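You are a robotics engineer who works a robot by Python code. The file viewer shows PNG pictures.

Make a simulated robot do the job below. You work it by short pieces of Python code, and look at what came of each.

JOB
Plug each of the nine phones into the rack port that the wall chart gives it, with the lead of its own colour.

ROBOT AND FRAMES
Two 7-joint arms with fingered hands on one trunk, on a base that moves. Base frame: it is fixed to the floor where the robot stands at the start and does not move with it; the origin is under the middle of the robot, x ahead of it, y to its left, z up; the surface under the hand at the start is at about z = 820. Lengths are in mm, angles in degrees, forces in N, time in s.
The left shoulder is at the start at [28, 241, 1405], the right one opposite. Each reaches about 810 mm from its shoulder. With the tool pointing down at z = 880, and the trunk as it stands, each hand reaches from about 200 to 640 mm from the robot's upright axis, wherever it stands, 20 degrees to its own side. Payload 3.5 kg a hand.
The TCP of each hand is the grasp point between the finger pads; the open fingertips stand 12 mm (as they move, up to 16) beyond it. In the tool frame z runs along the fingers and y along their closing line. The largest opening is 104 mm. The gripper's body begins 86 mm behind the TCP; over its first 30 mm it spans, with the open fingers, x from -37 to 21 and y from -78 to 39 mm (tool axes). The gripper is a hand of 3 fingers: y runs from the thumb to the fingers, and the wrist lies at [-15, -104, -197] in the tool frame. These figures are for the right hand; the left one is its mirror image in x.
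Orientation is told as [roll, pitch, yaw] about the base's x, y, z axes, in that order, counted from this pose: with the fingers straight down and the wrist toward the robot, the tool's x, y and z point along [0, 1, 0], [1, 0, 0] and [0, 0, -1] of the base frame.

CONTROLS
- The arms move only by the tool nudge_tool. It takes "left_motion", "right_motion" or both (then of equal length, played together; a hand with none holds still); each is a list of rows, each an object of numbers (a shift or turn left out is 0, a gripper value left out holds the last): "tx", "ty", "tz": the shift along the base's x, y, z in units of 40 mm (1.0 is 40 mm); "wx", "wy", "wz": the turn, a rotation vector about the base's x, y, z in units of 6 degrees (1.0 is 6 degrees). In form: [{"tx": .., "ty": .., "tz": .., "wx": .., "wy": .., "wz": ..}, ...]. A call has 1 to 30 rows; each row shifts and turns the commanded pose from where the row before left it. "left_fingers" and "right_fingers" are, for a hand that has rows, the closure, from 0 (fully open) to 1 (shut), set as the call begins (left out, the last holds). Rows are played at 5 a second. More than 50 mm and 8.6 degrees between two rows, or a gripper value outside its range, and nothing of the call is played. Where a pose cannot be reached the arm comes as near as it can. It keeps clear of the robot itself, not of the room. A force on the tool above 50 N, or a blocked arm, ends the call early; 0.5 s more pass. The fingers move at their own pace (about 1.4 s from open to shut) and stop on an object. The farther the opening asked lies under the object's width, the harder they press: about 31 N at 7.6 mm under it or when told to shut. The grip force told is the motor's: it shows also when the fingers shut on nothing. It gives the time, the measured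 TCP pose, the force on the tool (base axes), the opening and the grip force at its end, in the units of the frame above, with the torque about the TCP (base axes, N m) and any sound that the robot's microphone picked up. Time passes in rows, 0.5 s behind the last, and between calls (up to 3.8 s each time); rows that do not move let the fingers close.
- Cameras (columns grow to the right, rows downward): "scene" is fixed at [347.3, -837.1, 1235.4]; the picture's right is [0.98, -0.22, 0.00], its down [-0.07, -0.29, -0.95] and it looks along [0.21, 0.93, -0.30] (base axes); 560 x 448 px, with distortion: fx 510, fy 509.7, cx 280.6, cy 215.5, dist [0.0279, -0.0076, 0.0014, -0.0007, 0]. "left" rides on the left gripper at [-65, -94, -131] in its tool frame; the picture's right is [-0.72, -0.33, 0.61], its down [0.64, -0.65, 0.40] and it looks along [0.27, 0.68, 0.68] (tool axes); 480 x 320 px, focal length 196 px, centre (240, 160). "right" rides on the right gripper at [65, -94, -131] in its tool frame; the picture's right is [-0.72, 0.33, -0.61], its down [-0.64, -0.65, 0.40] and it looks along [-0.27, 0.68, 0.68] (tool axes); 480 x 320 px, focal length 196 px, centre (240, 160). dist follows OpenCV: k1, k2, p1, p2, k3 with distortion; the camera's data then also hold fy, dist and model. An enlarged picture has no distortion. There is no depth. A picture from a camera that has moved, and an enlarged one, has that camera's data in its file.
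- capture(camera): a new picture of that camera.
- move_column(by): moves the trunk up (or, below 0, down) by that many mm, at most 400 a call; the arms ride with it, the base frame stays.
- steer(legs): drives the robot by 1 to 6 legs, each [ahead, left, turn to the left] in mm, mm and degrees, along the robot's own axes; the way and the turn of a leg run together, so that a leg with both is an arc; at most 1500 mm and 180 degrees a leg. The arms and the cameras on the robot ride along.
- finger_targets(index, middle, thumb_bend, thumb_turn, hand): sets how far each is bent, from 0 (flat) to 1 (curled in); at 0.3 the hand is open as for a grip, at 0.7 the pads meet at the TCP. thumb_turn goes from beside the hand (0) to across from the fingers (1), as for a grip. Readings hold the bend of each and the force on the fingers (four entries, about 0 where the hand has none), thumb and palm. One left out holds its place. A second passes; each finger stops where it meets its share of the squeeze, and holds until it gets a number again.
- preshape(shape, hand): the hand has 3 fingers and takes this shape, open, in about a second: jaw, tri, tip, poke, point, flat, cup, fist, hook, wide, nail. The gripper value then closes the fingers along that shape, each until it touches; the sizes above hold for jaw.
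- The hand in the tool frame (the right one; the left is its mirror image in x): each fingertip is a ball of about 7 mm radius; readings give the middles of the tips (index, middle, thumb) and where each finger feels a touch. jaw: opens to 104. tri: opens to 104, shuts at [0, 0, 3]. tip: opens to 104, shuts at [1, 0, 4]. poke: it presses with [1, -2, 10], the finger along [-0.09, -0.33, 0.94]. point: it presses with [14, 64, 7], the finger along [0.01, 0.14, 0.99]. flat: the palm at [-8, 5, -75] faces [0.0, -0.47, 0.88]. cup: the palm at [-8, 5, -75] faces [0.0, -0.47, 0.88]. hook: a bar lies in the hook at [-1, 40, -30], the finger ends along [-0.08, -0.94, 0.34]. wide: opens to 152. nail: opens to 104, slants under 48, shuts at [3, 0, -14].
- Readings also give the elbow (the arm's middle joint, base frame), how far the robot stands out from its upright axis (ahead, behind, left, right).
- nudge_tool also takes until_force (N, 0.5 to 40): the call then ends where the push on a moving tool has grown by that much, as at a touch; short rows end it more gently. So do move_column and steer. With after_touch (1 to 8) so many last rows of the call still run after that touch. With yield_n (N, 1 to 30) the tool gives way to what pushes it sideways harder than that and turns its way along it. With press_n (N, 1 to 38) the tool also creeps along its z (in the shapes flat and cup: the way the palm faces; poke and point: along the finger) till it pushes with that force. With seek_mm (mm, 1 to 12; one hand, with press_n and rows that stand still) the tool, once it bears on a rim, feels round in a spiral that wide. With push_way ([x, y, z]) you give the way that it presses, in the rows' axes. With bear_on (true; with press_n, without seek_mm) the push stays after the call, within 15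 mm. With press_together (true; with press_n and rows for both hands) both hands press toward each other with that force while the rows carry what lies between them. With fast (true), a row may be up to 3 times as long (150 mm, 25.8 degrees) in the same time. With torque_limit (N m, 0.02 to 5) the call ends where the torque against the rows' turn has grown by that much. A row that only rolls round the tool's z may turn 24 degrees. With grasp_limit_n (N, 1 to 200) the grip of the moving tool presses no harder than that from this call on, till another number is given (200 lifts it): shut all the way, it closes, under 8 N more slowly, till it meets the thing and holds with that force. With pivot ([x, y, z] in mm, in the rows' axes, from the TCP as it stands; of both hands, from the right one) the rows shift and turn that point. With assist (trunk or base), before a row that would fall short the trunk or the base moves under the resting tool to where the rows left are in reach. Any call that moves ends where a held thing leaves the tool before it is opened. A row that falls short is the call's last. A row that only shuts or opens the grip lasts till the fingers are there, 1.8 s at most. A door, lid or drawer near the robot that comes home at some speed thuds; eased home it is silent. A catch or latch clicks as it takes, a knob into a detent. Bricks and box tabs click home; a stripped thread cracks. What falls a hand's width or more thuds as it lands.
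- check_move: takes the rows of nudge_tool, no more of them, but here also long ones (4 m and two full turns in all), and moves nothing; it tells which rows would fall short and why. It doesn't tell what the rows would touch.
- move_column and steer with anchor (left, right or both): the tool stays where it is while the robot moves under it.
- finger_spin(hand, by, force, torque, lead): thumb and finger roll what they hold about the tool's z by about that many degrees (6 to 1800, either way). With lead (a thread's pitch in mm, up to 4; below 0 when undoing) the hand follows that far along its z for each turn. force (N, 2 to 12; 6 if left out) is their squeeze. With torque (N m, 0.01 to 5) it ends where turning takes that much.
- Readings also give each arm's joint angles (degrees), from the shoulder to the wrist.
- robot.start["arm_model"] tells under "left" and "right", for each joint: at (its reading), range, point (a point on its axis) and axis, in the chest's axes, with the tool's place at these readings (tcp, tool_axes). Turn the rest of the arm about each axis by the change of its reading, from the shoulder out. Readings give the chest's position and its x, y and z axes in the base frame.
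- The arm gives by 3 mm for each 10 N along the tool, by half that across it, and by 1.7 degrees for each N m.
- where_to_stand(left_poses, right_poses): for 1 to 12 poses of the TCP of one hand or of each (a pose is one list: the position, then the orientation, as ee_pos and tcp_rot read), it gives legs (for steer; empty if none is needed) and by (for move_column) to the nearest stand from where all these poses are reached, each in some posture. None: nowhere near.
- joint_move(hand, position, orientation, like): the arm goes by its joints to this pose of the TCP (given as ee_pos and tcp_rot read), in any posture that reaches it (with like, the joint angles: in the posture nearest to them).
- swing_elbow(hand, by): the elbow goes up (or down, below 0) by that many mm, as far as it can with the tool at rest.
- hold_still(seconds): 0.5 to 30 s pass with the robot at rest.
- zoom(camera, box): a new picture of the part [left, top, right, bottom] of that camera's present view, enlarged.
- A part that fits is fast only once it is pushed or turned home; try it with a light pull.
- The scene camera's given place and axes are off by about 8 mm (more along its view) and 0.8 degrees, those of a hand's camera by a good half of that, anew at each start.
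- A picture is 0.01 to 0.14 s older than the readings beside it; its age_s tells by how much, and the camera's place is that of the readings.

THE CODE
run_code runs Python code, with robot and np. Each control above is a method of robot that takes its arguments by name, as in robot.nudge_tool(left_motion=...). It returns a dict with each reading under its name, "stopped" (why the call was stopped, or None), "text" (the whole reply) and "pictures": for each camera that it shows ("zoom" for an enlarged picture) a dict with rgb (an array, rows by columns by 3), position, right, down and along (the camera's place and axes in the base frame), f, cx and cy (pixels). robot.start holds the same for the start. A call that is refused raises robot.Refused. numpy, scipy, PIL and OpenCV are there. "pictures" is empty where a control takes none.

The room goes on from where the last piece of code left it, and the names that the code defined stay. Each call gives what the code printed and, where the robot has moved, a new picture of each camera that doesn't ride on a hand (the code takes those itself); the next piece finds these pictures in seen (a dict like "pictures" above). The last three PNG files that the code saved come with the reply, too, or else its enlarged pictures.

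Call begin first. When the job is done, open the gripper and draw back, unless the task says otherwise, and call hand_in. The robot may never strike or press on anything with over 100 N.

Request:
begin()

```text
The code runs in /workdir/runs/start0.
clock: 0.0
left_ee_pos: [414.5, 173.5, 1202.5]
left_tcp_rot: [0.0, 0.0, 0.0]
left_wrist_force: [0.4, -0.2, -0.1]
left_torque: [-0.06, 0.01, -0.02]
left_grip_width: 103.9
left_gripper_force: 0.1
left_shape: jaw
left_bend: [0.3, 0.3, 0.3, 0.97]
left_finger forces: [0.0, 0.0, 0.1, 0.0, 0.0, 0.1]
left_fingertips: [[-6.4, 58.2, 3.2], [11.2, 59.3, 4.1], [-0.1, -59.0, 1.7]]
left_joint angles: [40.9, 29.7, -32.4, 132.7, 29.2, -114.9, 48.4]
left_elbow: [218.0, 377.5, 1209.9]
right_ee_pos: [385.5, -137.9, 1140.8]
right_tcp_rot: [-0.1, 0.0, 0.1]
right_wrist_force: [-0.2, -0.4, 0.1]
right_torque: [0.0, 0.0, -0.01]
right_grip_width: 103.6
right_gripper_force: 0.0
right_shape: jaw
right_bend: [0.3, 0.3, 0.3, 0.97]
right_finger forces: [0.0, 0.0, 0.1, 0.0, 0.1, 0.0]
right_fingertips: [[6.2, 58.0, 2.7], [-10.8, 58.7, 3.6], [-0.5, -58.2, 2.2]]
right_joint angles: [15.7, 1.4, -21.8, 134.8, -7.7, -113.0, 17.7]
right_elbow: [129.8, -235.8, 1118.0]
trunk travel left (down, up): [-499.0, 255.0]
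robot x, y, heading: [3.3, -3.9, 0.1]
stands out: [490.0, 240.0, 449.0, 301.0]
chest position: [7.3, -0.7, 1406.6]
chest axes: [[0.9997, 0.0, -0.0228], [0.0, 1.0, 0.0], [0.0228, 0.0, 0.9997]]
at 0 s; pictures: scene
```

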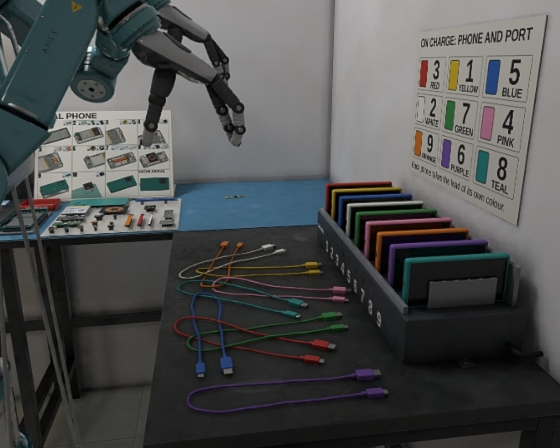

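```python
from PIL import Image
import json
def save(p,name):
    Image.fromarray(p['rgb']).save(name)
print(robot.start.keys())
print(robot.start['arm_model'])
r=robot.zoom(camera='scene',box=[400,10,560,230]); save(r['pictures']['zoom'],'a.png'); print(r['pictures']['zoom']['rgb'].shape)
r=robot.capture(camera='left'); save(r['pictures']['left'],'b.png')
print({k:v for k,v in r['pictures']['left'].items() if k!='rgb'})
r=robot.capture(camera='right'); save(r['pictures']['right'],'c.png')
print({k:v for k,v in r['pictures']['right'].items() if k!='rgb'})
print(r['text'])
```

```text
dict_keys(['stopped', 'text', 'clock', 'left_ee_pos', 'left_tcp_rot', 'left_wrist_force', 'left_torque', 'left_grip_width', 'left_gripper_force', 'left_shape', 'left_bend', 'left_finger forces', 'left_fingertips', 'left_joint angles', 'left_elbow', 'right_ee_pos', 'right_tcp_rot', 'right_wrist_force', 'right_torque', 'right_grip_width', 'right_gripper_force', 'right_shape', 'right_bend', 'right_finger forces', 'right_fingertips', 'right_joint angles', 'right_elbow', 'trunk travel left (down, up)', 'robot x, y, heading', 'stands out', 'chest position', 'chest axes', 'pictures', 'arm_model'])
{'left': {'at': [40.88, 29.71, -32.4, 132.68, 29.17, -114.9, 48.38], 'range': [[-66.0, 170.0], [-23.0, 147.0], [-147.0, 147.0], [2.0, 144.0], [-164.0, 164.0], [-115.0, 115.0], [-172.0, 172.0]], 'point': [[20.0, 173.5, 0.0], [20.0, 240.5, 0.0], [71.4, 285.4, -59.4], [214.8, 376.6, -187.9], [261.5, 317.6, -132.3], [301.6, 189.3, 1.0], [335.7, 189.3, -42.2]], 'axis': [[0.0, -1.0, 0.0], [0.7561, 0.0, 0.6545], [-0.5684, -0.4956, 0.6567], [-0.1312, -0.7333, -0.6671], [-0.2118, 0.6781, -0.7038], [-0.5866, -0.6642, -0.4634], [-0.6199, -0.0001, 0.7847]], 'slides': [False, False, False, False, False, False, False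], 'tcp': [410.5, 174.2, -193.8], 'tool_axes': [[0.0, 1.0, 0.0], [0.9997, 0.0, 0.0229], [0.0229, 0.0, -0.9997]]}, 'right': {'at': [15.66, 1.36, -21.79, 134.78, -7.66, -112.98, 17.71], 'range': [[-66.0, 170.0], [-23.0, 147.0], [-147.0, 147.0], [2.0, 144.0], [-164.0, 164.0], [-115.0, 115.0], [-172.0, 172.0]], 'point': [[20.0, -173.5, 0.0], [20.0, -240.5, 0.0], [44.4, -242.7, -87.1], [127.2, -237.0, -283.4], [190.6, -205.0, -222.4], [275.0, -152.0, -61.5], [309.1, -152.0, -104.6]], 'axis': [[0.0, -1.0, 0.0], [-0.9629, 0.0, -0.27], [0.2699, -0.0237, -0.9626], [0.3515, -0.9283, 0.1214], [0.4462, 0.2802, 0.85], [0.2387, -0.9526, 0.1887], [0.6199, -0.0001, -0.7847]], 'slides': [False, False, False, False, False, False, False], 'tcp': [383.9, -136.9, -256.3], 'tool_axes': [[0.0, 1.0, -0.0001], [0.9997, 0.0, 0.0228], [0.0228, -0.0001, -0.9997]]}}
(445, 560, 3)
{'position': array([ 321.4,  109.3, 1333.8]), 'right': array([-0.3258, -0.7197, -0.6131]), 'down': array([-0.6533,  0.6402, -0.4043]), 'along': array([ 0.6834,  0.2688, -0.6787]), 'f': 195.9, 'cx': 240.0, 'cy': 160.0, 'age_s': 0.036}
{'position': array([ 292.4,  -71.5, 1273.1]), 'right': array([ 0.3261, -0.7193,  0.6134]), 'down': array([-0.6539, -0.6403, -0.4032]), 'along': array([ 0.6828, -0.2695, -0.6792]), 'f': 195.9, 'cx': 240.0, 'cy': 160.0, 'age_s': 0.041}
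taken
at 0 s; pictures: a.png, b.png, c.png
```

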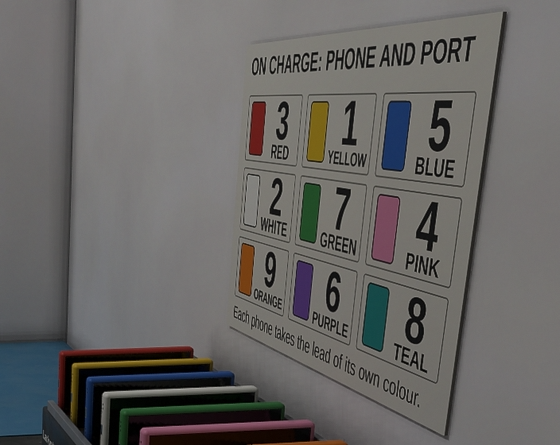

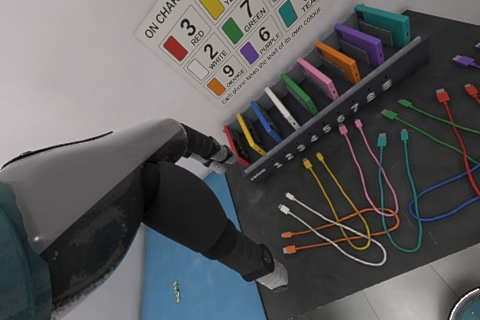

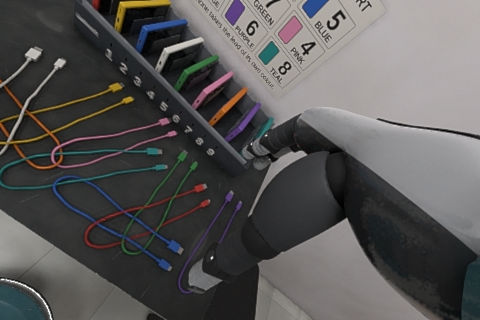

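```python
r=robot.zoom(camera='scene',box=[300,170,540,380]); save(r['pictures']['zoom'],'a.png')
r=robot.zoom(camera='scene',box=[160,230,400,430]); save(r['pictures']['zoom'],'b.png')
r=robot.zoom(camera='left',box=[220,0,440,190]); save(r['pictures']['zoom'],'c.png')
print({k:v for k,v in r['pictures']['zoom'].items() if k!='rgb'})
```

```text
{'position': array([ 321.4,  109.3, 1333.8]), 'right': array([-0.3258, -0.7197, -0.6131]), 'down': array([-0.6533,  0.6402, -0.4043]), 'along': array([ 0.6834,  0.2688, -0.6787]), 'f': 330.0, 'cx': 88.4, 'cy': 269.5, 'age_s': 0.036}
at 0 s; pictures: a.png, b.png, c.png
```

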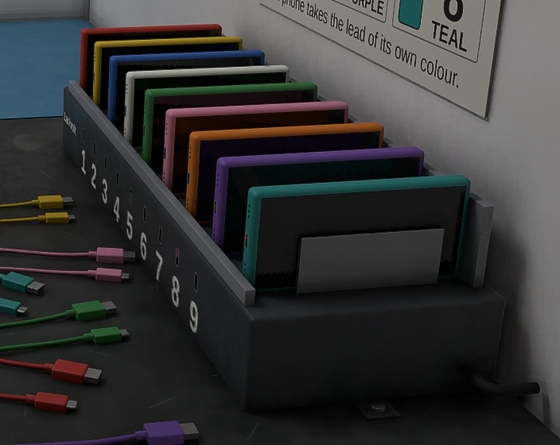

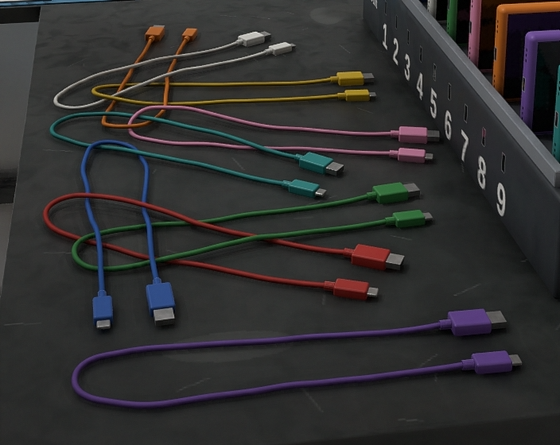

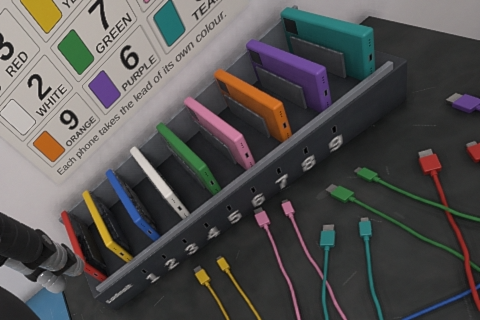

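```python
import time, cv2
from scipy.spatial.transform import Rotation as Rot
np.set_printoptions(precision=2,suppress=True,linewidth=150)
R0=np.array([[0,1,0],[1,0,0],[0,0,-1.]]).T
def rpy2R(r): return Rot.from_euler('xyz',r,degrees=True).as_matrix()@R0
def R2rpy(R): return Rot.from_matrix(R@R0.T).as_euler('xyz',degrees=True)
def unit(v): v=np.array(v,float); return v/np.linalg.norm(v)
def rotv(ax,deg): return Rot.from_rotvec(unit(ax)*np.radians(deg)).as_matrix()
def camR(p): return np.array([p['right'],p['down'],p['along']],float).T
def ray(p,u,v):
    if 'dist' in p and p['dist'] is not None:
        K=np.array([[p['f'],0,p['cx']],[0,p.get('fy',p['f']),p['cy']],[0,0,1]])
        x,y=cv2.undistortPoints(np.array([[[u,v]]],float),K,np.array(p['dist'],float))[0,0]
    else:
        x,y=(u-p['cx'])/p['f'],(v-p['cy'])/p['f']
    return np.array(p['position'],float),unit(camR(p)@np.array([x,y,1]))
def onplane(p,u,v,val,ax=2):
    o,d=ray(p,u,v); return o+d*(val-o[ax])/d[ax]
def proj(p,X):
    X=np.array(X,float); c=(X-p['position'])@camR(p)
    return np.stack([p['cx']+p['f']*c[...,0]/c[...,2],p['cy']+p['f']*c[...,1]/c[...,2]],-1)
def tri(obs):
    A=np.zeros((3,3));b=np.zeros(3);rs=[]
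    for p,u,v in obs:
        o,d=ray(p,u,v);M=np.eye(3)-np.outer(d,d);A+=M;b+=M@o;rs.append((o,M))
    X=np.linalg.solve(A,b)
    return X,[round(float(np.linalg.norm(M@(X-o))),2) for o,M in rs]
S=robot.start['pictures']['scene']
print({k:v for k,v in S.items() if k!='rgb'})
L=robot.capture(camera='left')['pictures']['left']; Rr=robot.capture(camera='right')['pictures']['right']
print('9',tri([(S,379,319),(L,386,85),(Rr,211,152)]))
print('1',tri([(S,326,246),(L,278,165),(Rr,109,53)]))
print('pinkA',tri([(S,338,289),(L,343,129),(Rr,164,121)]))
print('whiteA',tri([(S,267,246),(L,284,209),(Rr,34,54)]))
for n,uv in dict(purpleA=(365,375),purpleC=(374,393),rackcorner=(405,363),tablecorner=(143,445),tablefar=(178,233),blueA=(226,365),orangeA=(224,245)).items():
    print(n,onplane(S,*uv,822))
r=robot.zoom(camera='scene',box=[320,220,413,340]); save(r['pictures']['zoom'],'a.png')
r=robot.zoom(camera='right',box=[130,90,250,170]); save(r['pictures']['zoom'],'b.png')
r=robot.zoom(camera='left',box=[320,40,420,107]); save(r['pictures']['zoom'],'c.png')
```

```text
{'position': array([ 347.3, -837.1, 1235.4]), 'right': array([ 0.98, -0.22,  0.  ]), 'down': array([-0.07, -0.29, -0.95]), 'along': array([ 0.21,  0.93, -0.3 ]), 'f': 510.0, 'cx': 280.6, 'cy': 215.5, 'fy': 509.7, 'dist': array([ 0.03, -0.01,  0.  , -0.  ,  0.  ]), 'model': 'radial', 'age_s': 0.095}
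9 (array([ 671.08, -151.05,  834.16]), [6.65, 1.78, 4.89])
1 (array([695.55, 203.16, 832.01]), [10.82, 3.53, 11.36])
pinkA (array([654.09,  -2.31, 822.31]), [9.1, 4.15, 7.39])
whiteA (array([570.19, 262.78, 817.92]), [8.83, 4.02, 8.28])
purpleA [ 591.61 -278.03  822.  ]
purpleC [ 588.36 -316.85  822.  ]
rackcorner [ 657.34 -263.59  822.  ]
tablecorner [ 302.19 -345.    822.  ]
tablefar [363.55 372.59 822.  ]
blueA [ 410.39 -212.96  822.  ]
orangeA [463.59 263.96 822.  ]
at 0 s; pictures: a.png, b.png, c.png
```

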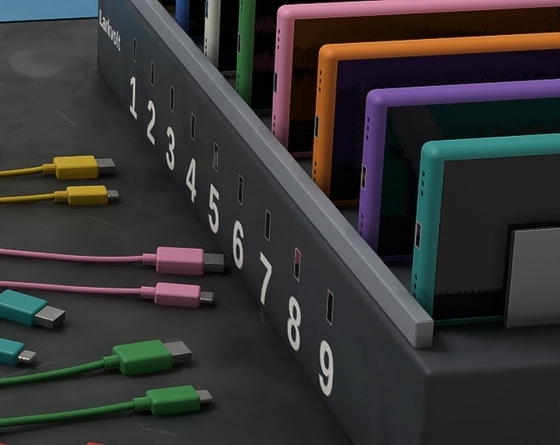

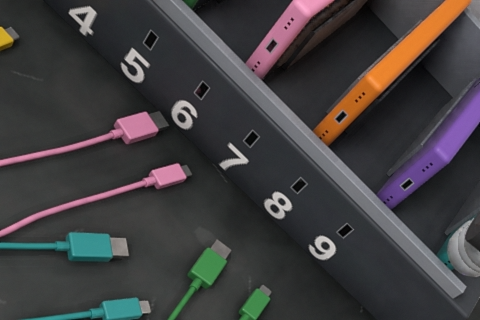

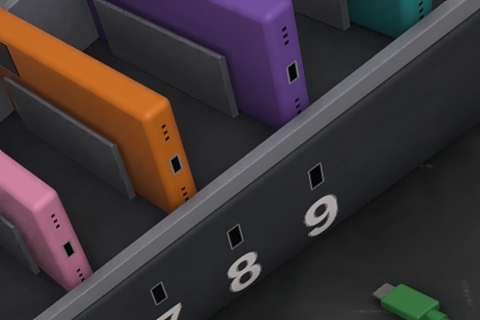

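```python
np.set_printoptions(precision=3,suppress=True,linewidth=150)
ST={'r':robot.start}
def upd(r):
    if 'right_ee_pos' in r: ST['r']=r
    return r
def pose(h):
    r=ST['r']; return np.array(r[h+'_ee_pos'],float), rpy2R(r[h+'_tcp_rot'])
def mkrows(p0,Ra,p1,Rb,step=25,astep=6,n=None):
    dp=np.array(p1,float)-p0; w=Rot.from_matrix(Rb@Ra.T).as_rotvec(degrees=True)
    if n is None: n=int(max(1,np.ceil(np.linalg.norm(dp)/step),np.ceil(np.linalg.norm(w)/astep)))
    return [dict(tx=dp[0]/40/n,ty=dp[1]/40/n,tz=dp[2]/40/n,wx=w[0]/6/n,wy=w[1]/6/n,wz=w[2]/6/n) for i in range(n)]
def fl(rows): return [{k:float(v) for k,v in r.items()} for r in rows]
def brief(h,r=None):
    r=r or ST['r']
    print(h,'pos',r[h+'_ee_pos'],'rot',r[h+'_tcp_rot'],'F',r[h+'_wrist_force'],'w',r[h+'_grip_width'],'gf',r[h+'_gripper_force'],'J',r[h+'_joint angles'],'stop',r.get('stopped'))
def nudge(h,rows,fingers=None,**kw):
    a={h+'_motion':fl(rows)}
    if fingers is not None: a[h+'_fingers']=float(fingers)
    return upd(robot.nudge_tool(**a,**kw))
def goto(h,p=None,R=None,step=25,astep=6,fingers=None,quiet=False,**kw):
    p0,Ra=pose(h)
    if p is None: p=p0
    if R is None: R=Ra
    rows=mkrows(p0,Ra,p,R,step,astep)
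    for i in range(0,len(rows),30):
        r=nudge(h,rows[i:i+30],fingers,**kw)
        if r['stopped']: break
    if not quiet or r['stopped']: brief(h)
    return r
def chk(h,p,R,p0=None):
    pa,Ra=pose(h)
    rows=mkrows(pa,Ra,p,R,n=10)
    return robot.check_move(**{h+'_motion':fl(rows)})['text']
def cap(h): return robot.capture(camera=h)['pictures'][h]
def zoom(h,box): return robot.zoom(camera=h,box=[float(b) for b in box])['pictures']['zoom']
print(chk('right',[560,-70,940],rpy2R([0,-45,0])))
r=goto('right',[500,-100,1050],rpy2R([0,-25,0]))
print(r['text']); print(r['pictures'].keys())
```

```text
every row is in reach
right fingertips at the last pose, as now bent (base frame): [[603.0, -63.0, 978.0], [605.0, -80.0, 978.0], [520.0, -69.0, 896.0]]
right pos [501.9, -101.8, 1048.3] rot [0.3, -24.8, -0.5] F [0.8, 0.4, 0.7] w 103.4 gf 0.0 J [12.5, 11.3, -35.3, 107.6, -23.3, -61.3, 43.6] stop None
clock: 1.9
left_ee_pos: [414.4, 173.4, 1202.6]
left_tcp_rot: [0.0, 0.0, 0.0]
left_wrist_force: [-0.5, 0.6, 0.4]
left_torque: [0.0, -0.05, 0.04]
left_grip_width: 103.9
left_gripper_force: 0.1
left_shape: jaw
left_bend: [0.3, 0.3, 0.3, 0.97]
left_finger forces: [0.0, 0.0, 0.1, 0.0, 0.1, 0.0]
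left_fingertips: [[-6.4, 58.2, 3.2], [11.2, 59.3, 4.1], [-0.1, -59.0, 1.7]]
left_joint angles: [41.0, 29.7, -32.4, 132.7, 29.2, -115.0, 48.4]
left_elbow: [219.6, 378.1, 1210.6]
right_ee_pos: [501.9, -101.8, 1048.3]
right_tcp_rot: [0.3, -24.8, -0.5]
right_wrist_force: [0.8, 0.4, 0.7]
right_torque: [0.0, 0.0, 0.0]
right_grip_width: 103.4
right_gripper_force: 0.0
right_shape: jaw
right_bend: [0.3, 0.3, 0.3, 0.97]
right_finger forces: [0.1, 0.1, 0.1, 0.0, 0.0, 0.1]
right_fingertips: [[6.2, 58.0, 2.7], [-10.8, 58.7, 3.6], [-0.5, -58.2, 2.2]]
right_joint angles: [12.5, 11.3, -35.3, 107.6, -23.3, -61.3, 43.6]
right_elbow: [106.5, -282.1, 1113.7]
right joints allow a turn about the tool's z of: [20.0, -270.0]
trunk travel left (down, up): [-499.0, 255.0]
robot x, y, heading: [3.3, -3.9, 0.1]
stands out: [567.0, 240.0, 449.0, 348.0]
chest position: [7.3, -0.8, 1406.2]
chest axes: [[0.9997, 0.0, -0.0229], [0.0, 1.0, 0.0001], [0.0229, -0.0001, 0.9997]]
dict_keys([])
at 2 s; pictures: scene
```

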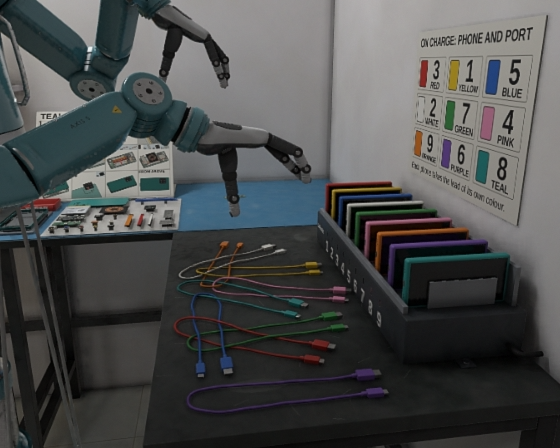

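```python
V={}
V['r1']=cap('right')
r=goto('right',[550,-70,945],rpy2R([0,-42,0]))
p=cap('right'); V['r2']=p; save(p,'a.png')
print({k:v for k,v in p.items() if k!='rgb'})
u,v=proj(p,[672,20,870]); print(u,v)
z=zoom('right',[u-60,v-40,u+60,v+40]); save(z,'b.png')
z=zoom('scene',[150,170,400,370]); save(z,'c.png')
```

```text
right pos [551.1, -67.3, 944.5] rot [-0.2, -42.4, 0.6] F [0.1, -0.4, -0.3] w 103.4 gf 0.0 J [17.2, 3.2, -42.9, 64.6, -79.3, -36.6, 101.4] stop None
{'position': array([392.4,  -2.7, 977.9]), 'right': array([-0.167, -0.72 ,  0.673]), 'down': array([-0.204, -0.643, -0.739]), 'along': array([ 0.965, -0.261, -0.04 ]), 'f': 195.9, 'cx': 240.0, 'cy': 160.0, 'age_s': 0.034}
140.77432204826266 165.85716453425675
at 3 s; pictures: scene, a.png, b.png, c.png
```

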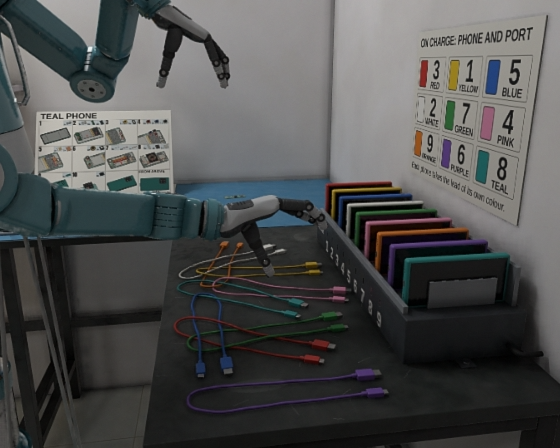

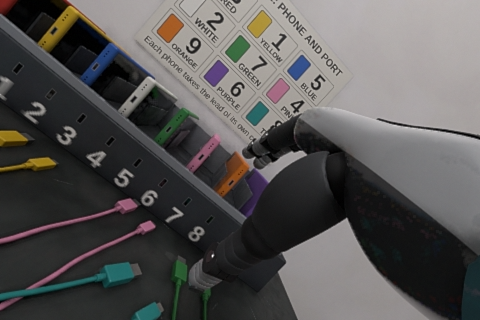

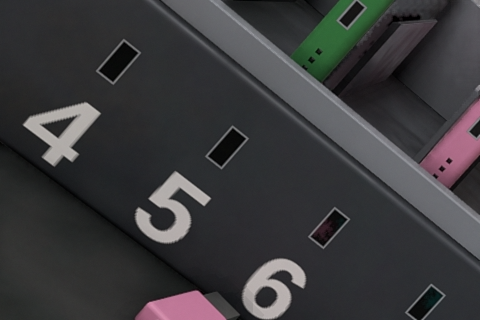

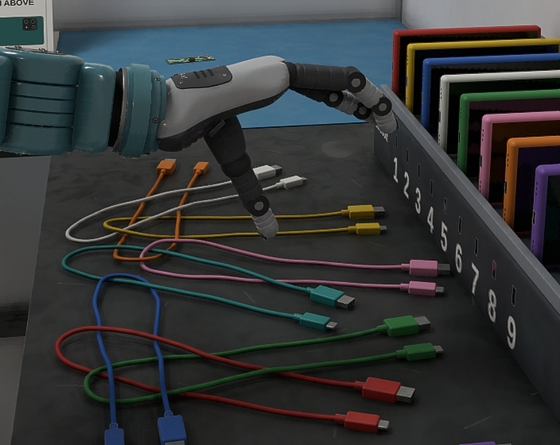

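```python
CAL={'right':(np.zeros(3),np.eye(3)),'left':(np.zeros(3),np.eye(3))}  # correction in camera frame
def corr(p,h):
    q=dict(p); t,dR=CAL[h]; Rc=camR(p); 
    U,_,Vt=np.linalg.svd(Rc); Rc=U@Vt
    q['position']=np.array(p['position'],float)+Rc@t; Rn=Rc@dR
    q['right'],q['down'],q['along']=Rn[:,0],Rn[:,1],Rn[:,2]; q['raw']=p; q['hand']=h
    return q
def ccap(h): return corr(cap(h),h)
def czoom(h,box): return corr(zoom(h,box),h)
def zat(h,X,base=None,mag=6):
    base=base or ccap(h)
    u,v=proj(base,X); w,hh=480/mag,320/mag
    l=min(max(u-w/2,0),480-w); t=min(max(v-hh/2,0),320-hh)
    return czoom(h,[l,t,l+w,t+hh])
def warp(p,O,ex,ey,W,H,s):
    # picture of plane through O (centre), ex to the right, ey downward, W x H mm at s px/mm
    a=(np.arange(int(W*s))-int(W*s)/2+0.5)/s; b=(np.arange(int(H*s))-int(H*s)/2+0.5)/s
    A,B=np.meshgrid(a,b); X=np.array(O,float)+A[...,None]*np.array(ex,float)+B[...,None]*np.array(ey,float)
    uv=(proj(p,X)-PIXOFF).astype(np.float32)
    im=cv2.remap(p['rgb'],uv[...,0],uv[...,1],cv2.INTER_CUBIC)
    h,w=p['rgb'].shape[:2]
    m=(uv[...,0]>0.5)&(uv[...,0]<w-1.5)&(uv[...,1]>0.5)&(uv[...,1]<h-1.5)
    return im,m
PIXOFF=0.5
def mosaic(h,O,ex,ey,W,H,s,mag=3):
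    base=ccap(h); out,m0=warp(base,O,ex,ey,W,H,s); out[~m0]=0
    a=np.linspace(-W/2,W/2,60); b=np.linspace(-H/2,H/2,60); A,B=np.meshgrid(a,b)
    uv=proj(base,np.array(O,float)+A[...,None]*np.array(ex,float)+B[...,None]*np.array(ey,float)).reshape(-1,2)
    w,hh=480/mag,320/mag
    ls=np.linspace(0,480-w,int(mag)+1); ts=np.linspace(0,320-hh,int(mag)+1)
    for l in ls:
        for t in ts:
            if ((uv[:,0]>l)&(uv[:,0]<l+w)&(uv[:,1]>t)&(uv[:,1]<t+hh)).any():
                z=czoom(h,[l,t,l+w,t+hh]); im,m=warp(z,O,ex,ey,W,H,s); out[m]=im[m]
    return out
def gam(im,g=0.7): return (255*(im/255.)**g).astype(np.uint8)
def sv(im,name): Image.fromarray(im).save(name)
print('4',tri([(V['r2'],110.5,141.5),(Rr,156,89)]))
for n,a,b in [('5',(80.77+227/4,125.86+147/4),(130+150.5/4,90+40/4)),('6',(80.77+329/4,125.86+228/4),(130+202/4,90+90/4)),('7',(80.77+426/4,125.86+303/4),(130+252/4,90+138/4))]:
    print(n,tri([(V['r2'],*a),(Rr,*b)]))
print({k:v for k,v in zoom('right',[100,100,180,153.3]).items() if k!='rgb'})
t=time.time()
im=mosaic('right',[675,40,890],[0,-1,0],[0,0,-1],460,160,3); sv(gam(im),'a.png'); print(time.time()-t)
```

```text
4 (array([693.488,  70.569, 863.59 ]), [2.62, 2.62])
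5 (array([691.436,  28.528, 863.603]), [0.64, 0.64])
6 (array([687.629, -17.08 , 863.81 ]), [1.16, 1.16])
7 (array([683.287, -62.511, 864.875]), [1.52, 1.52])
{'position': array([392.4,  -2.7, 977.9]), 'right': array([-0.167, -0.72 ,  0.673]), 'down': array([-0.204, -0.643, -0.739]), 'along': array([ 0.965, -0.261, -0.04 ]), 'f': 1175.5, 'cx': 840.0, 'cy': 360.1, 'age_s': 0.034}
7.518531322479248
at 3 s; pictures: a.png
```

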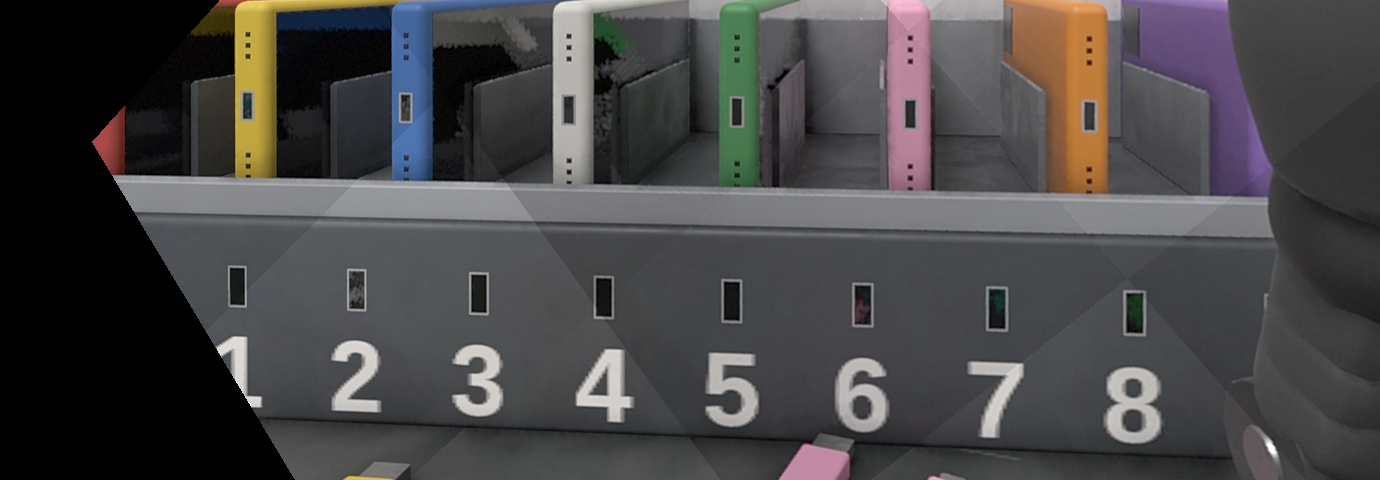

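```python
from scipy import ndimage as ndi
RK={'yaw':-4.6}
def rackax():
    a=np.radians(RK['yaw']); n=np.array([np.cos(a),np.sin(a),0]); e=np.array([np.sin(a),-np.cos(a),0]); return n,e  # n into the rack, e to the right (1->9)
n_,e_=rackax()
phones=['red','yellow','blue','white','green','pink','orange','purple','teal']
chart=dict(red=3,yellow=1,blue=5,white=2,green=7,pink=4,orange=9,purple=6,teal=8)
PT={}
for i in range(1,10): PT['A%d'%i]=np.array([691,28.5,863.7])+e_*45*(i-5)
# phone ports from mosaic + first picture
p=V['r2']
def m2uv(x,y): return proj(p,np.array([675,40-(x-690)/3,890-(y-240)/3]))
print('orange',tri([(p,*m2uv(1089,116)),(Rr,130+341/4,90+117/4),(L,320+176/4.8,40+163/4.8)]))
print('pink',tri([(p,*m2uv(910,114)),(Rr,130+271/4,90+46/4),(L,320+69/4.8,40+249/4.8)]))
def findport(z,X,wh,srch=7,s=10):
    n,e=rackax()
    W,H=wh[0]+2*srch+3,wh[1]+2*srch+3
    im,m=warp(z,X,e,[0,0,-1],W,H,s)
    g=np.sqrt(im.astype(float).max(2)+4); g=ndi.gaussian_filter(g,1.2)
    gy,gx=np.gradient(g)
    hw,hh=int(round(wh[0]*s/2)),int(round(wh[1]*s/2))
    GX=ndi.uniform_filter1d(gx,2*hh-6,axis=0); GY=ndi.uniform_filter1d(gy,2*hw-6,axis=1)
    parts=np.stack([np.roll(GX,-hw,1),-np.roll(GX,hw,1),np.roll(GY,-hh,0),-np.roll(GY,hh,0)])
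    sc=parts.mean(0)+parts.min(0)
    ok=ndi.minimum_filter(m,(2*hh+9,2*hw+9),mode='constant'); sc[~ok]=-9
    j,i=np.unravel_index(sc.argmax(),sc.shape)
    if sc[j,i]<=0: return None,0,im,None
    def pk(a,c,r=4):
        seg=a[max(c-r,0):c+r+1]; k=seg.argmax()+max(c-r,0); k=min(max(k,1),len(a)-2); d=a[k-1]-2*a[k]+a[k+1]
        return k+(0.5*(a[k-1]-a[k+1])/d if d<0 else 0)
    x1,x0=pk(GX[j],i+hw),pk(-GX[j],i-hw); y1,y0=pk(GY[:,i],j+hh),pk(-GY[:,i],j-hh)
    ci,cj=(x0+x1)/2,(y0+y1)/2
    Y=np.array(X)+e*(ci-g.shape[1]/2+0.5)/s+np.array([0,0,-1])*(cj-g.shape[0]/2+0.5)/s
    im=im.copy(); cv2.circle(im,(int(ci),int(cj)),4,(255,0,0),-1)
    return Y,parts[:,j,i].min(),im,((x1-x0)/s,(y1-y0)/s)
ims=[]
for k in ['A2','A4','A5','A6','A8']:
    z=zat('right',PT[k]); Y,sc,im,wh=findport(z,PT[k],(5.6,13.2)); print(k,Y,sc,wh); ims.append(im)
sv(gam(np.hstack(ims)),'a.png')
```

```text
orange (array([684.593, -95.586, 930.719]), [1.04, 2.54, 1.65])
pink (array([687.829, -34.871, 931.168]), [1.26, 2.98, 2.24])
A2 [702.048 165.82  863.757] 0.10728074036590508 (np.float64(5.8951469951032935), np.float64(12.968260187618904))
A4 [694.633  73.65  863.452] 0.4022702795495547 (np.float64(5.7663150834670684), np.float64(13.753173991384255))
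A5 [690.93   27.635 863.52 ] 0.3724042635952436 (np.float64(5.74624495155331), np.float64(13.726366743030752))
A6 [687.236 -18.285 863.572] 0.395271599564146 (np.float64(5.78864717662257), np.float64(13.730494982421183))
A8 [ 679.851 -110.068  863.715] 0.38526967874323076 (np.float64(5.726668338666554), np.float64(13.719358771741677))
at 3 s; pictures: a.png
```

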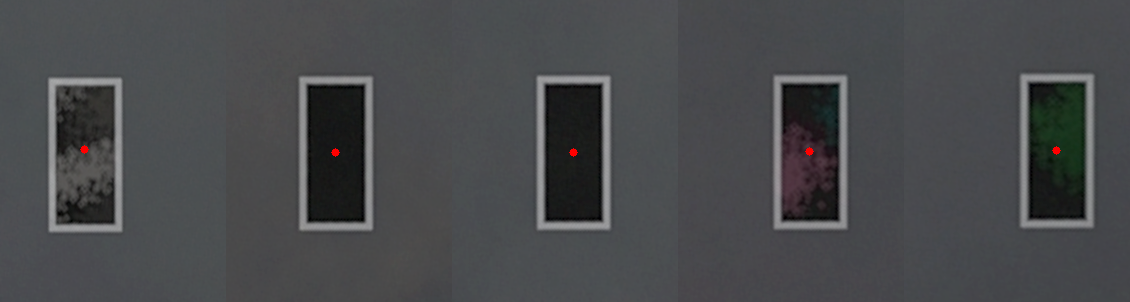

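```python
for i in range(1,10): PT['A%d'%i]=np.array([691,27.7,863.6])+e_*46*(i-5)
for i,c in enumerate(phones): PT['C'+c]=np.array([689,-35.5,931])+e_*60*(i-5)
OBS=[]; VIEWS=[]
def collect(h,keys=None,srch=7,show=None):
    base=ccap(h); vi=len(VIEWS); VIEWS.append((h,base['raw'],pose(h))); ims=[]; out=[]
    for k in keys or PT:
        u,v=proj(base,PT[k])
        if not(8<u<472 and 8<v<312) or (PT[k]-base['position'])@base['along']<0: continue
        if (h=='right' and u>330 and v>110) or (h=='left' and u<150 and v>110): continue
        z=zat(h,PT[k],base); wh=(5.7,13.6) if k[0]=='A' else (3.7,9.6)
        Y,sc,im,d=findport(z,PT[k],wh,srch)
        if Y is None: continue
        good=sc>0.12 and abs(d[0]-wh[0])<0.45 and abs(d[1]-wh[1])<0.7
        if good:
            uv=proj(z,Y); OBS.append((vi,k,(uv[0]-z['cx'])/z['f'],(uv[1]-z['cy'])/z['f'])); out.append((k,np.round(Y-PT[k],1).tolist()))
        im=cv2.resize(im,(110,150)); cv2.putText(im,k+('' if good else ' X'),(2,12),0,0.45,(255,255,0)); ims.append(im)
    print(vi,out)
    if show and ims: sv(gam(np.hstack(ims)),show)
    return base
t=time.time(); b=collect('right',show='a.png',srch=9); print(time.time()-t)
r=goto('right',[560,-170,1000],rpy2R([0,-30,0])); b=collect('right',show='b.png',srch=9); save(b,'c.png')
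```

```text
0 [('A1', [0.1, 0.9, -0.4]), ('A2', [0.0, 0.6, -0.3]), ('A3', [0.0, 0.3, -0.2]), ('A4', [0.0, 0.1, -0.2]), ('A5', [-0.0, -0.1, -0.1]), ('A6', [-0.0, -0.1, -0.1]), ('A7', [-0.0, -0.2, 0.0]), ('A8', [-0.0, -0.2, 0.1]), ('Cyellow', [0.5, 6.5, -1.4]), ('Cblue', [0.4, 4.9, -1.5]), ('Cwhite', [0.3, 3.3, -1.4]), ('Cgreen', [0.2, 1.9, -1.4]), ('Cpink', [0.0, 0.5, -1.3]), ('Corange', [-0.1, -0.8, -1.3])]
7.68509316444397
right pos [560.5, -169.7, 1000.5] rot [-0.1, -29.9, -0.1] F [0.2, 0.3, -0.4] w 103.4 gf 0.0 J [18.8, 21.5, -38.2, 90.4, -24.9, -42.4, 59.3] stop None
1 [('A4', [0.4, 5.5, -4.1]), ('A5', [0.4, 5.1, -3.9]), ('A6', [0.4, 4.8, -3.8]), ('A7', [0.4, 4.5, -3.6]), ('A8', [0.3, 4.2, -3.5]), ('A9', [0.3, 4.0, -3.3]), ('Cwhite', [0.5, 5.8, -2.4]), ('Cgreen', [0.3, 4.2, -2.3]), ('Cpink', [0.2, 2.7, -2.1]), ('Corange', [0.1, 1.3, -2.0]), ('Cpurple', [-0.0, -0.1, -1.8]), ('Cteal', [-0.1, -1.4, -1.6])]
at 5 s; pictures: scene, a.png, b.png, c.png
```

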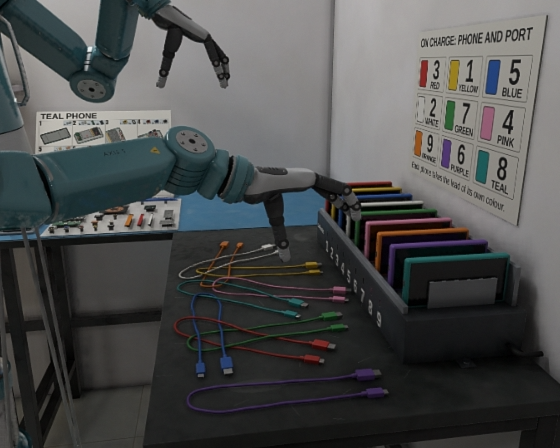

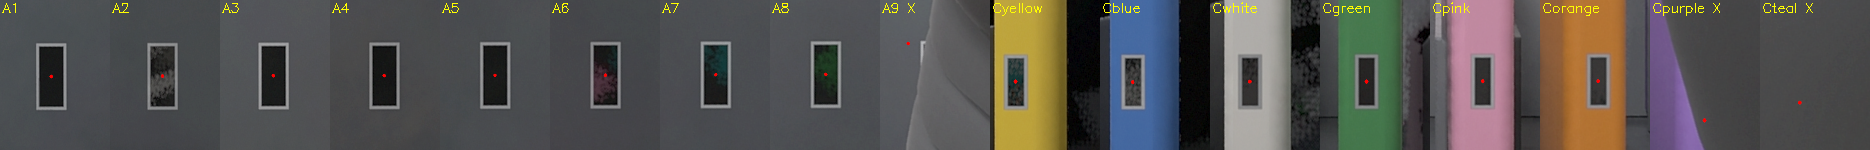

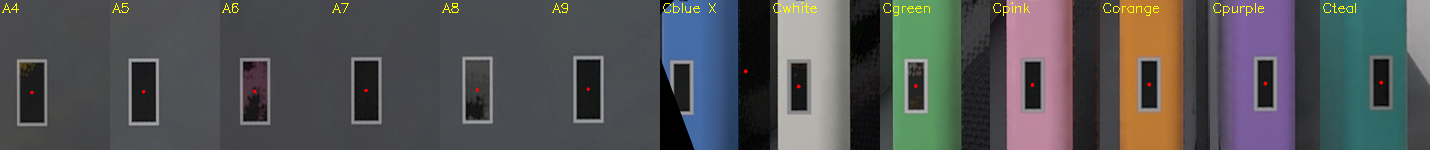

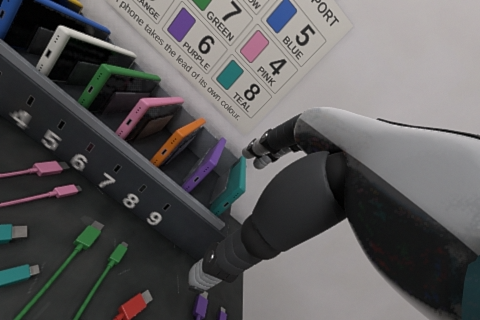

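```python
for i,c in enumerate(phones): PT['C'+c]=np.array([689,-33.5,929.5])+e_*61.4*(i-5)
for i in range(1,10): PT['A%d'%i]=PT['A%d'%i]+[0,2,-2]
for pos,rpy in [([560,-170,1000],[35,-30,20]),([540,-100,1000],[60,-35,20]),([540,-20,1020],[20,-25,30]),([560,-80,1060],[0,-5,0]),([560,-150,1040],[-25,-25,-10])]:
    txt=chk('right',pos,rpy2R(rpy))
    if not txt.startswith('every'): print(pos,rpy,txt); continue
    goto('right',pos,rpy2R(rpy)); b=collect('right',srch=9)
save(b,'c.png')
```

```text
right pos [557.1, -169.4, 999.4] rot [35.0, -29.8, 20.2] F [-0.5, -0.1, -0.3] w 103.4 gf 0.0 J [53.2, 38.5, -89.5, 57.2, 20.3, 30.2, 75.2] stop None
2 [('A4', [0.3, 3.1, -0.3]), ('A5', [0.2, 3.1, -0.2]), ('A6', [0.2, 3.0, -0.4]), ('A7', [0.2, 2.9, -0.5]), ('A8', [0.2, 2.9, -0.6]), ('Cred', [-0.4, -4.8, 1.5]), ('Cyellow', [-0.4, -4.4, 1.4]), ('Cpink', [-0.3, -3.2, 0.8]), ('Corange', [-0.2, -2.8, 0.6])]
[540, -100, 1000] [60, -35, 20] right hand would fall short: row 9, 10 (row 9: the arm is stretched; short by 6.0 mm and 2.0 degrees; the last pose is in reach with the trunk moved by -100.0 mm; with assist the robot looks for a place from which the rows are in reach)
right fingertips at the last pose, as now bent (base frame): [[581.0, -80.0, 1038.0], [592.0, -84.0, 1026.0], [495.0, -115.0, 967.0]]
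right pos [539.3, -20.2, 1019.2] rot [19.8, -25.1, 29.8] F [-0.6, -0.7, -0.7] w 103.4 gf 0.1 J [56.1, 29.6, -87.4, 78.2, 17.3, -7.2, 66.8] stop None
3 [('A1', [-0.4, -4.8, 1.3]), ('A2', [-0.4, -4.9, 1.3]), ('A3', [-0.4, -4.8, 1.3]), ('A4', [-0.4, -4.8, 1.2]), ('A5', [-0.4, -4.7, 1.3]), ('A7', [-0.3, -4.3, 1.3]), ('A8', [-0.3, -4.1, 1.3]), ('Cred', [-0.6, -7.0, 2.6]), ('Cgreen', [-0.5, -6.1, 2.6]), ('Corange', [-0.4, -5.2, 2.4])]
right pos [559.8, -81.9, 1063.9] rot [0.0, -4.9, 0.3] F [-0.1, 0.6, -0.4] w 103.4 gf 0.1 J [68.4, 23.4, -86.8, 86.7, 28.7, -67.3, 74.8] stop None
4 [('A1', [0.0, 0.4, -2.4]), ('A2', [0.0, 0.1, -2.2]), ('A3', [-0.0, -0.3, -2.2]), ('A4', [-0.0, -0.4, -1.9]), ('A5', [-0.0, -0.6, -1.8]), ('A6', [-0.1, -0.7, -1.7]), ('A7', [-0.1, -0.7, -1.5]), ('A8', [-0.0, -0.6, -1.4]), ('A9', [-0.0, -0.5, -1.2]), ('Cyellow', [-0.1, -1.3, 2.5]), ('Cblue', [-0.1, -1.3, 2.6]), ('Cwhite', [-0.1, -1.1, 2.6]), ('Cgreen', [-0.1, -0.8, 2.8]), ('Cpink', [-0.0, -0.4, 2.9]), ('Corange', [0.0, 0.2, 3.1]), ('Cpurple', [0.1, 0.8, 3.1])]
right pos [560.0, -147.9, 1036.4] rot [-24.6, -25.0, -10.2] F [-1.1, 0.2, 0.0] w 103.4 gf 0.1 J [64.1, 14.0, -99.3, 78.6, 2.5, -93.0, 88.6] stop None
5 [('A6', [0.1, 1.9, -4.3]), ('A7', [0.1, 1.5, -4.0]), ('A8', [0.1, 1.2, -3.7]), ('A9', [0.1, 1.0, -3.3]), ('Cgreen', [0.2, 2.3, -2.2]), ('Cpink', [0.2, 2.3, -1.9]), ('Corange', [0.2, 2.5, -1.5]), ('Cpurple', [0.2, 2.9, -1.2]), ('Cteal', [0.3, 3.5, -0.7])]
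at 13 s; pictures: scene, c.png
```

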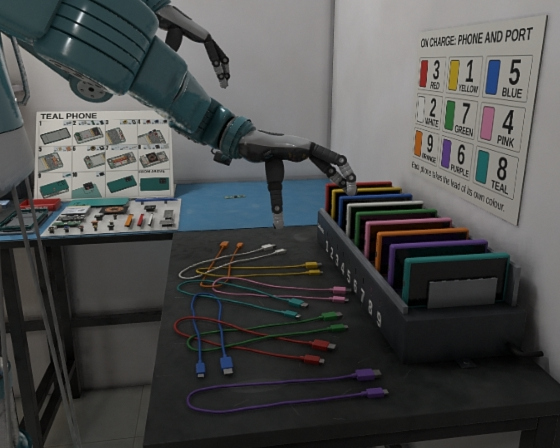

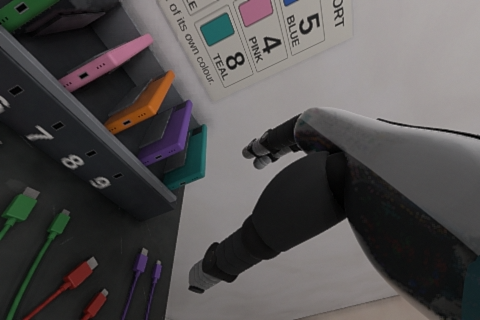

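```python
goto('right',[480,-280,1100],rpy2R([0,-20,0])); b=collect('right',srch=9)
for pos,rpy in [([500,170,1100],[0,-15,0]),([560,130,960],[0,-40,0]),([570,230,1000],[0,-30,0]),([560,200,1000],[-35,-30,-20]),([540,50,1020],[-20,-25,-30]),([560,80,1060],[0,-5,0]),([560,220,1040],[25,-25,10])]:
    txt=chk('left',pos,rpy2R(rpy))
    if not txt.startswith('every'): print(pos,rpy,txt); continue
    goto('left',pos,rpy2R(rpy)); b=collect('left',srch=9)
from scipy.optimize import least_squares
def BA(sig_t=0.3,sig_r=0.1):
    keys=sorted(set(o[1] for o in OBS)); nv=len(VIEWS)
    def unpack(x):
        cal={'right':x[0:6],'left':x[6:12]}; P=x[12:12+3*len(keys)].reshape(-1,3); D=x[12+3*len(keys):].reshape(-1,6); return cal,P,D
    Rs=[]
    for h,p,_ in VIEWS:
        U,_,Vt=np.linalg.svd(camR(p)); Rs.append(U@Vt)
    vi=np.array([o[0] for o in OBS]); ki=np.array([keys.index(o[1]) for o in OBS]); xy=np.array([o[2:] for o in OBS])
    def res(x):
        cal,P,D=unpack(x); Cs=[];Rn=[]
        for (h,p,(tp,tR)),Rc,d in zip(VIEWS,Rs,D):
            c=p['position']+Rc@cal[h][:3]; R=Rc@Rot.from_rotvec(cal[h][3:],degrees=True).as_matrix()
            dR=Rot.from_rotvec(d[3:],degrees=True).as_matrix(); Cs.append(tp+dR@(c-tp)+d[:3]); Rn.append(dR@R)
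        Cs=np.array(Cs);Rn=np.array(Rn)
        c=np.einsum('ij,ijk->ik',P[ki]-Cs[vi],Rn[vi]); e=(c[:,:2]/c[:,2:]-xy)*1176/0.5
        return np.concatenate([e.ravel(),(D[:,:3]/sig_t).ravel(),(D[:,3:]/sig_r).ravel(),x[0:3]/4,x[6:9]/4,x[3:6]/0.5,x[9:12]/0.5])
    x0=np.concatenate([np.zeros(12),np.array([PT[k] for k in keys]).ravel(),np.zeros(6*nv)])
    s=least_squares(res,x0,loss='soft_l1',f_scale=2)
    cal,P,D=unpack(s.x); e=s.fun[:2*len(OBS)]*0.5
    cov=np.linalg.inv(s.jac.T@s.jac); sd=np.sqrt(np.diag(cov))
    print('rms px',np.sqrt((e**2).mean()),'max',abs(e).max()); print(cal); print('sd',sd[:12],sd[12:15]); print(D)
    return cal,dict(zip(keys,P))
cal,P=BA()
for k in PT: print(k,P.get(k))
```

```text
right pos [483.0, -279.5, 1102.6] rot [-0.4, -20.0, -0.1] F [-0.7, -0.2, -0.9] w 103.4 gf 0.0 J [68.9, 66.5, -96.7, 122.2, 5.3, -55.8, 89.5] stop None
6 [('A4', [0.4, 4.9, -0.8]), ('A5', [0.4, 5.3, -0.8]), ('A6', [0.5, 5.7, -1.0]), ('A7', [0.5, 6.1, -1.0]), ('A8', [0.5, 6.5, -1.1]), ('A9', [0.6, 6.8, -1.1]), ('Cwhite', [0.1, 0.6, 1.3]), ('Cgreen', [0.1, 1.1, 1.2]), ('Cpink', [0.1, 1.7, 1.2]), ('Corange', [0.2, 2.2, 1.1]), ('Cpurple', [0.2, 2.7, 1.0]), ('Cteal', [0.3, 3.2, 1.0])]
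left pos [499.4, 171.0, 1098.4] rot [0.1, -14.8, 0.1] F [-0.1, 0.0, -0.4] w 103.9 gf 0.1 J [29.4, 32.6, -42.3, 116.8, 5.4, -77.7, 50.1] stop None
7 [('A4', [-0.8, -9.8, -7.2]), ('A5', [-0.7, -9.0, -6.6]), ('A6', [-0.7, -8.1, -5.9]), ('A7', [-0.6, -7.1, -5.3]), ('A8', [-0.5, -6.1, -4.8]), ('A9', [-0.4, -5.0, -4.2]), ('Cyellow', [-0.7, -8.8, -6.6]), ('Cgreen', [-0.4, -5.3, -4.4]), ('Cpink', [-0.3, -3.9, -3.7]), ('Corange', [-0.2, -2.5, -2.9]), ('Cpurple', [-0.1, -1.0, -2.2])]
left pos [562.5, 127.5, 962.0] rot [-0.1, -40.4, -0.1] F [-0.2, -0.1, -0.4] w 103.9 gf 0.1 J [17.8, 13.8, -43.3, 74.8, -62.5, -35.3, 91.9] stop None
8 [('A2', [-0.8, -9.6, -1.8]), ('A3', [-0.7, -8.6, -1.5]), ('A4', [-0.6, -7.5, -1.2]), ('A5', [-0.5, -6.4, -0.8]), ('A6', [-0.4, -5.4, -0.6]), ('A7', [-0.4, -4.4, -0.2]), ('A8', [-0.3, -3.4, 0.0]), ('Cyellow', [-0.7, -8.9, -4.8]), ('Cblue', [-0.6, -7.2, -4.4]), ('Cwhite', [-0.4, -5.5, -4.0]), ('Cgreen', [-0.3, -3.8, -3.5]), ('Cpink', [-0.2, -2.2, -3.1]), ('Corange', [-0.0, -0.6, -2.7]), ('Cpurple', [0.1, 1.0, -2.3])]
left pos [565.4, 233.2, 1000.1] rot [0.0, -29.6, -0.2] F [0.0, -0.5, 0.3] w 103.9 gf 0.0 J [23.1, 34.3, -44.6, 90.2, -19.5, -38.5, 68.4] stop None
9 [('A6', [-0.8, -9.8, -0.4]), ('Cyellow', [-0.8, -9.8, -3.1]), ('Cblue', [-0.7, -8.3, -2.6]), ('Cwhite', [-0.5, -6.7, -2.1]), ('Cgreen', [-0.4, -5.2, -1.5]), ('Cpink', [-0.3, -3.6, -1.0])]
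left pos [562.7, 199.3, 999.5] rot [-35.2, -29.8, -19.8] F [0.5, 0.3, 0.8] w 103.9 gf 0.0 J [50.1, 38.3, -82.1, 50.9, 8.5, 35.5, 83.5] stop None
10 [('Cblue', [-0.6, -7.5, -4.3])]
left pos [538.5, 50.0, 1017.5] rot [-19.9, -25.0, -30.0] F [0.1, -0.4, -0.8] w 103.9 gf 0.0 J [58.2, 33.4, -90.9, 78.5, 5.4, -3.3, 81.1] stop None
11 [('A2', [-0.8, -9.9, -6.3]), ('A3', [-0.7, -9.0, -6.2]), ('A6', [-0.5, -6.4, -6.0]), ('A7', [-0.5, -5.6, -5.8]), ('A8', [-0.4, -4.8, -5.7]), ('A9', [-0.3, -4.1, -5.7]), ('Cblue', [-0.5, -6.6, -5.9]), ('Cgreen', [-0.3, -3.7, -5.6]), ('Corange', [-0.1, -1.0, -5.3])]
left pos [562.6, 79.7, 1060.2] rot [0.0, -5.3, 0.0] F [0.3, -0.2, 0.1] w 103.9 gf 0.0 J [78.2, 22.0, -101.7, 85.9, 34.1, -61.9, 84.7] stop None
12 [('A1', [-0.6, -7.6, -9.6]), ('A2', [-0.6, -7.3, -8.9]), ('A3', [-0.6, -7.1, -8.1]), ('A4', [-0.5, -6.6, -7.3]), ('A5', [-0.5, -6.1, -6.5]), ('A6', [-0.4, -5.5, -5.8]), ('A7', [-0.4, -4.9, -5.0]), ('A8', [-0.3, -4.1, -4.3]), ('A9', [-0.3, -3.3, -3.5]), ('Cwhite', [-0.5, -5.8, -3.1]), ('Cgreen', [-0.4, -4.6, -2.2]), ('Cpink', [-0.3, -3.1, -1.3]), ('Corange', [-0.1, -1.6, -0.4]), ('Cpurple', [0.0, 0.2, 0.5]), ('Cteal', [0.2, 2.2, 1.5])]
left pos [560.6, 220.1, 1041.1] rot [25.2, -25.1, 9.9] F [1.3, -0.1, 0.3] w 103.9 gf 0.2 J [74.8, 23.4, -114.2, 87.1, 10.9, -88.5, 98.1] stop None
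13 [('A3', [-0.8, -10.2, -0.7]), ('Cyellow', [-0.8, -9.6, -1.8]), ('Cblue', [-0.6, -8.0, -0.9]), ('Cwhite', [-0.5, -6.3, -0.1])]
rms px 0.10632898172509102 max 0.4749598789552838
{'right': array([-0.413, -0.306,  9.223, -0.344,  0.026,  0.085]), 'left': array([-0.081, -2.065,  0.424,  0.392, -0.338,  0.456])}
sd [0.496 0.59  0.385 0.081 0.08  0.066 0.524 0.645 0.405 0.09  0.086 0.071] [0.577 0.578 0.614]
[[ 0.094  0.22  -0.005 -0.073 -0.017 -0.044]
 [ 0.018  0.201  0.048  0.046 -0.052  0.037]
 [ 0.075 -0.858  0.172  0.025 -0.058 -0.006]
 [ 0.185 -0.215 -0.511 -0.014  0.028 -0.147]
 [ 0.087 -0.15  -0.266 -0.028  0.102 -0.053]
 [ 0.091  0.222  0.122  0.106 -0.034 -0.007]
 [-0.086  0.263 -0.125 -0.039  0.043  0.192]
 [ 0.143  0.253  0.453  0.014 -0.167 -0.013]
 [ 0.12  -0.406  0.152 -0.161 -0.037 -0.015]
 [ 0.033  0.469 -0.126  0.007  0.036  0.117]
 [-0.145 -0.257 -0.057 -0.026  0.036 -0.089]
 [-0.076 -0.229  0.412 -0.048 -0.035 -0.025]
 [-0.307 -0.026 -0.297  0.113  0.092 -0.042]
 [-0.279  0.217  0.025  0.062  0.058  0.005]]
A1 [700.529 198.624 867.427]
A2 [696.848 154.766 867.466]
A3 [693.331 110.991 867.37 ]
A4 [689.649  67.184 867.362]
A5 [686.058  23.36  867.359]
A6 [682.439 -20.458 867.3  ]
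A7 [678.853 -64.287 867.278]
A8 [ 675.215 -108.119  867.256]
A9 [ 671.641 -151.955  867.225]
Cred [715.959 261.617 929.239]
Cyellow [710.813 201.736 929.383]
Cblue [705.921 142.004 929.337]
Cwhite [700.977  82.249 929.326]
Cgreen [696.047  22.509 929.282]
Cpink [691.18  -37.262 929.22 ]
Corange [686.216 -97.017 929.207]
Cpurple [ 681.297 -156.799  929.164]
Cteal [ 676.553 -216.611  929.099]
at 27 s; pictures: scene, 287_zoom.png, 288_zoom.png, 289_zoom.png
```

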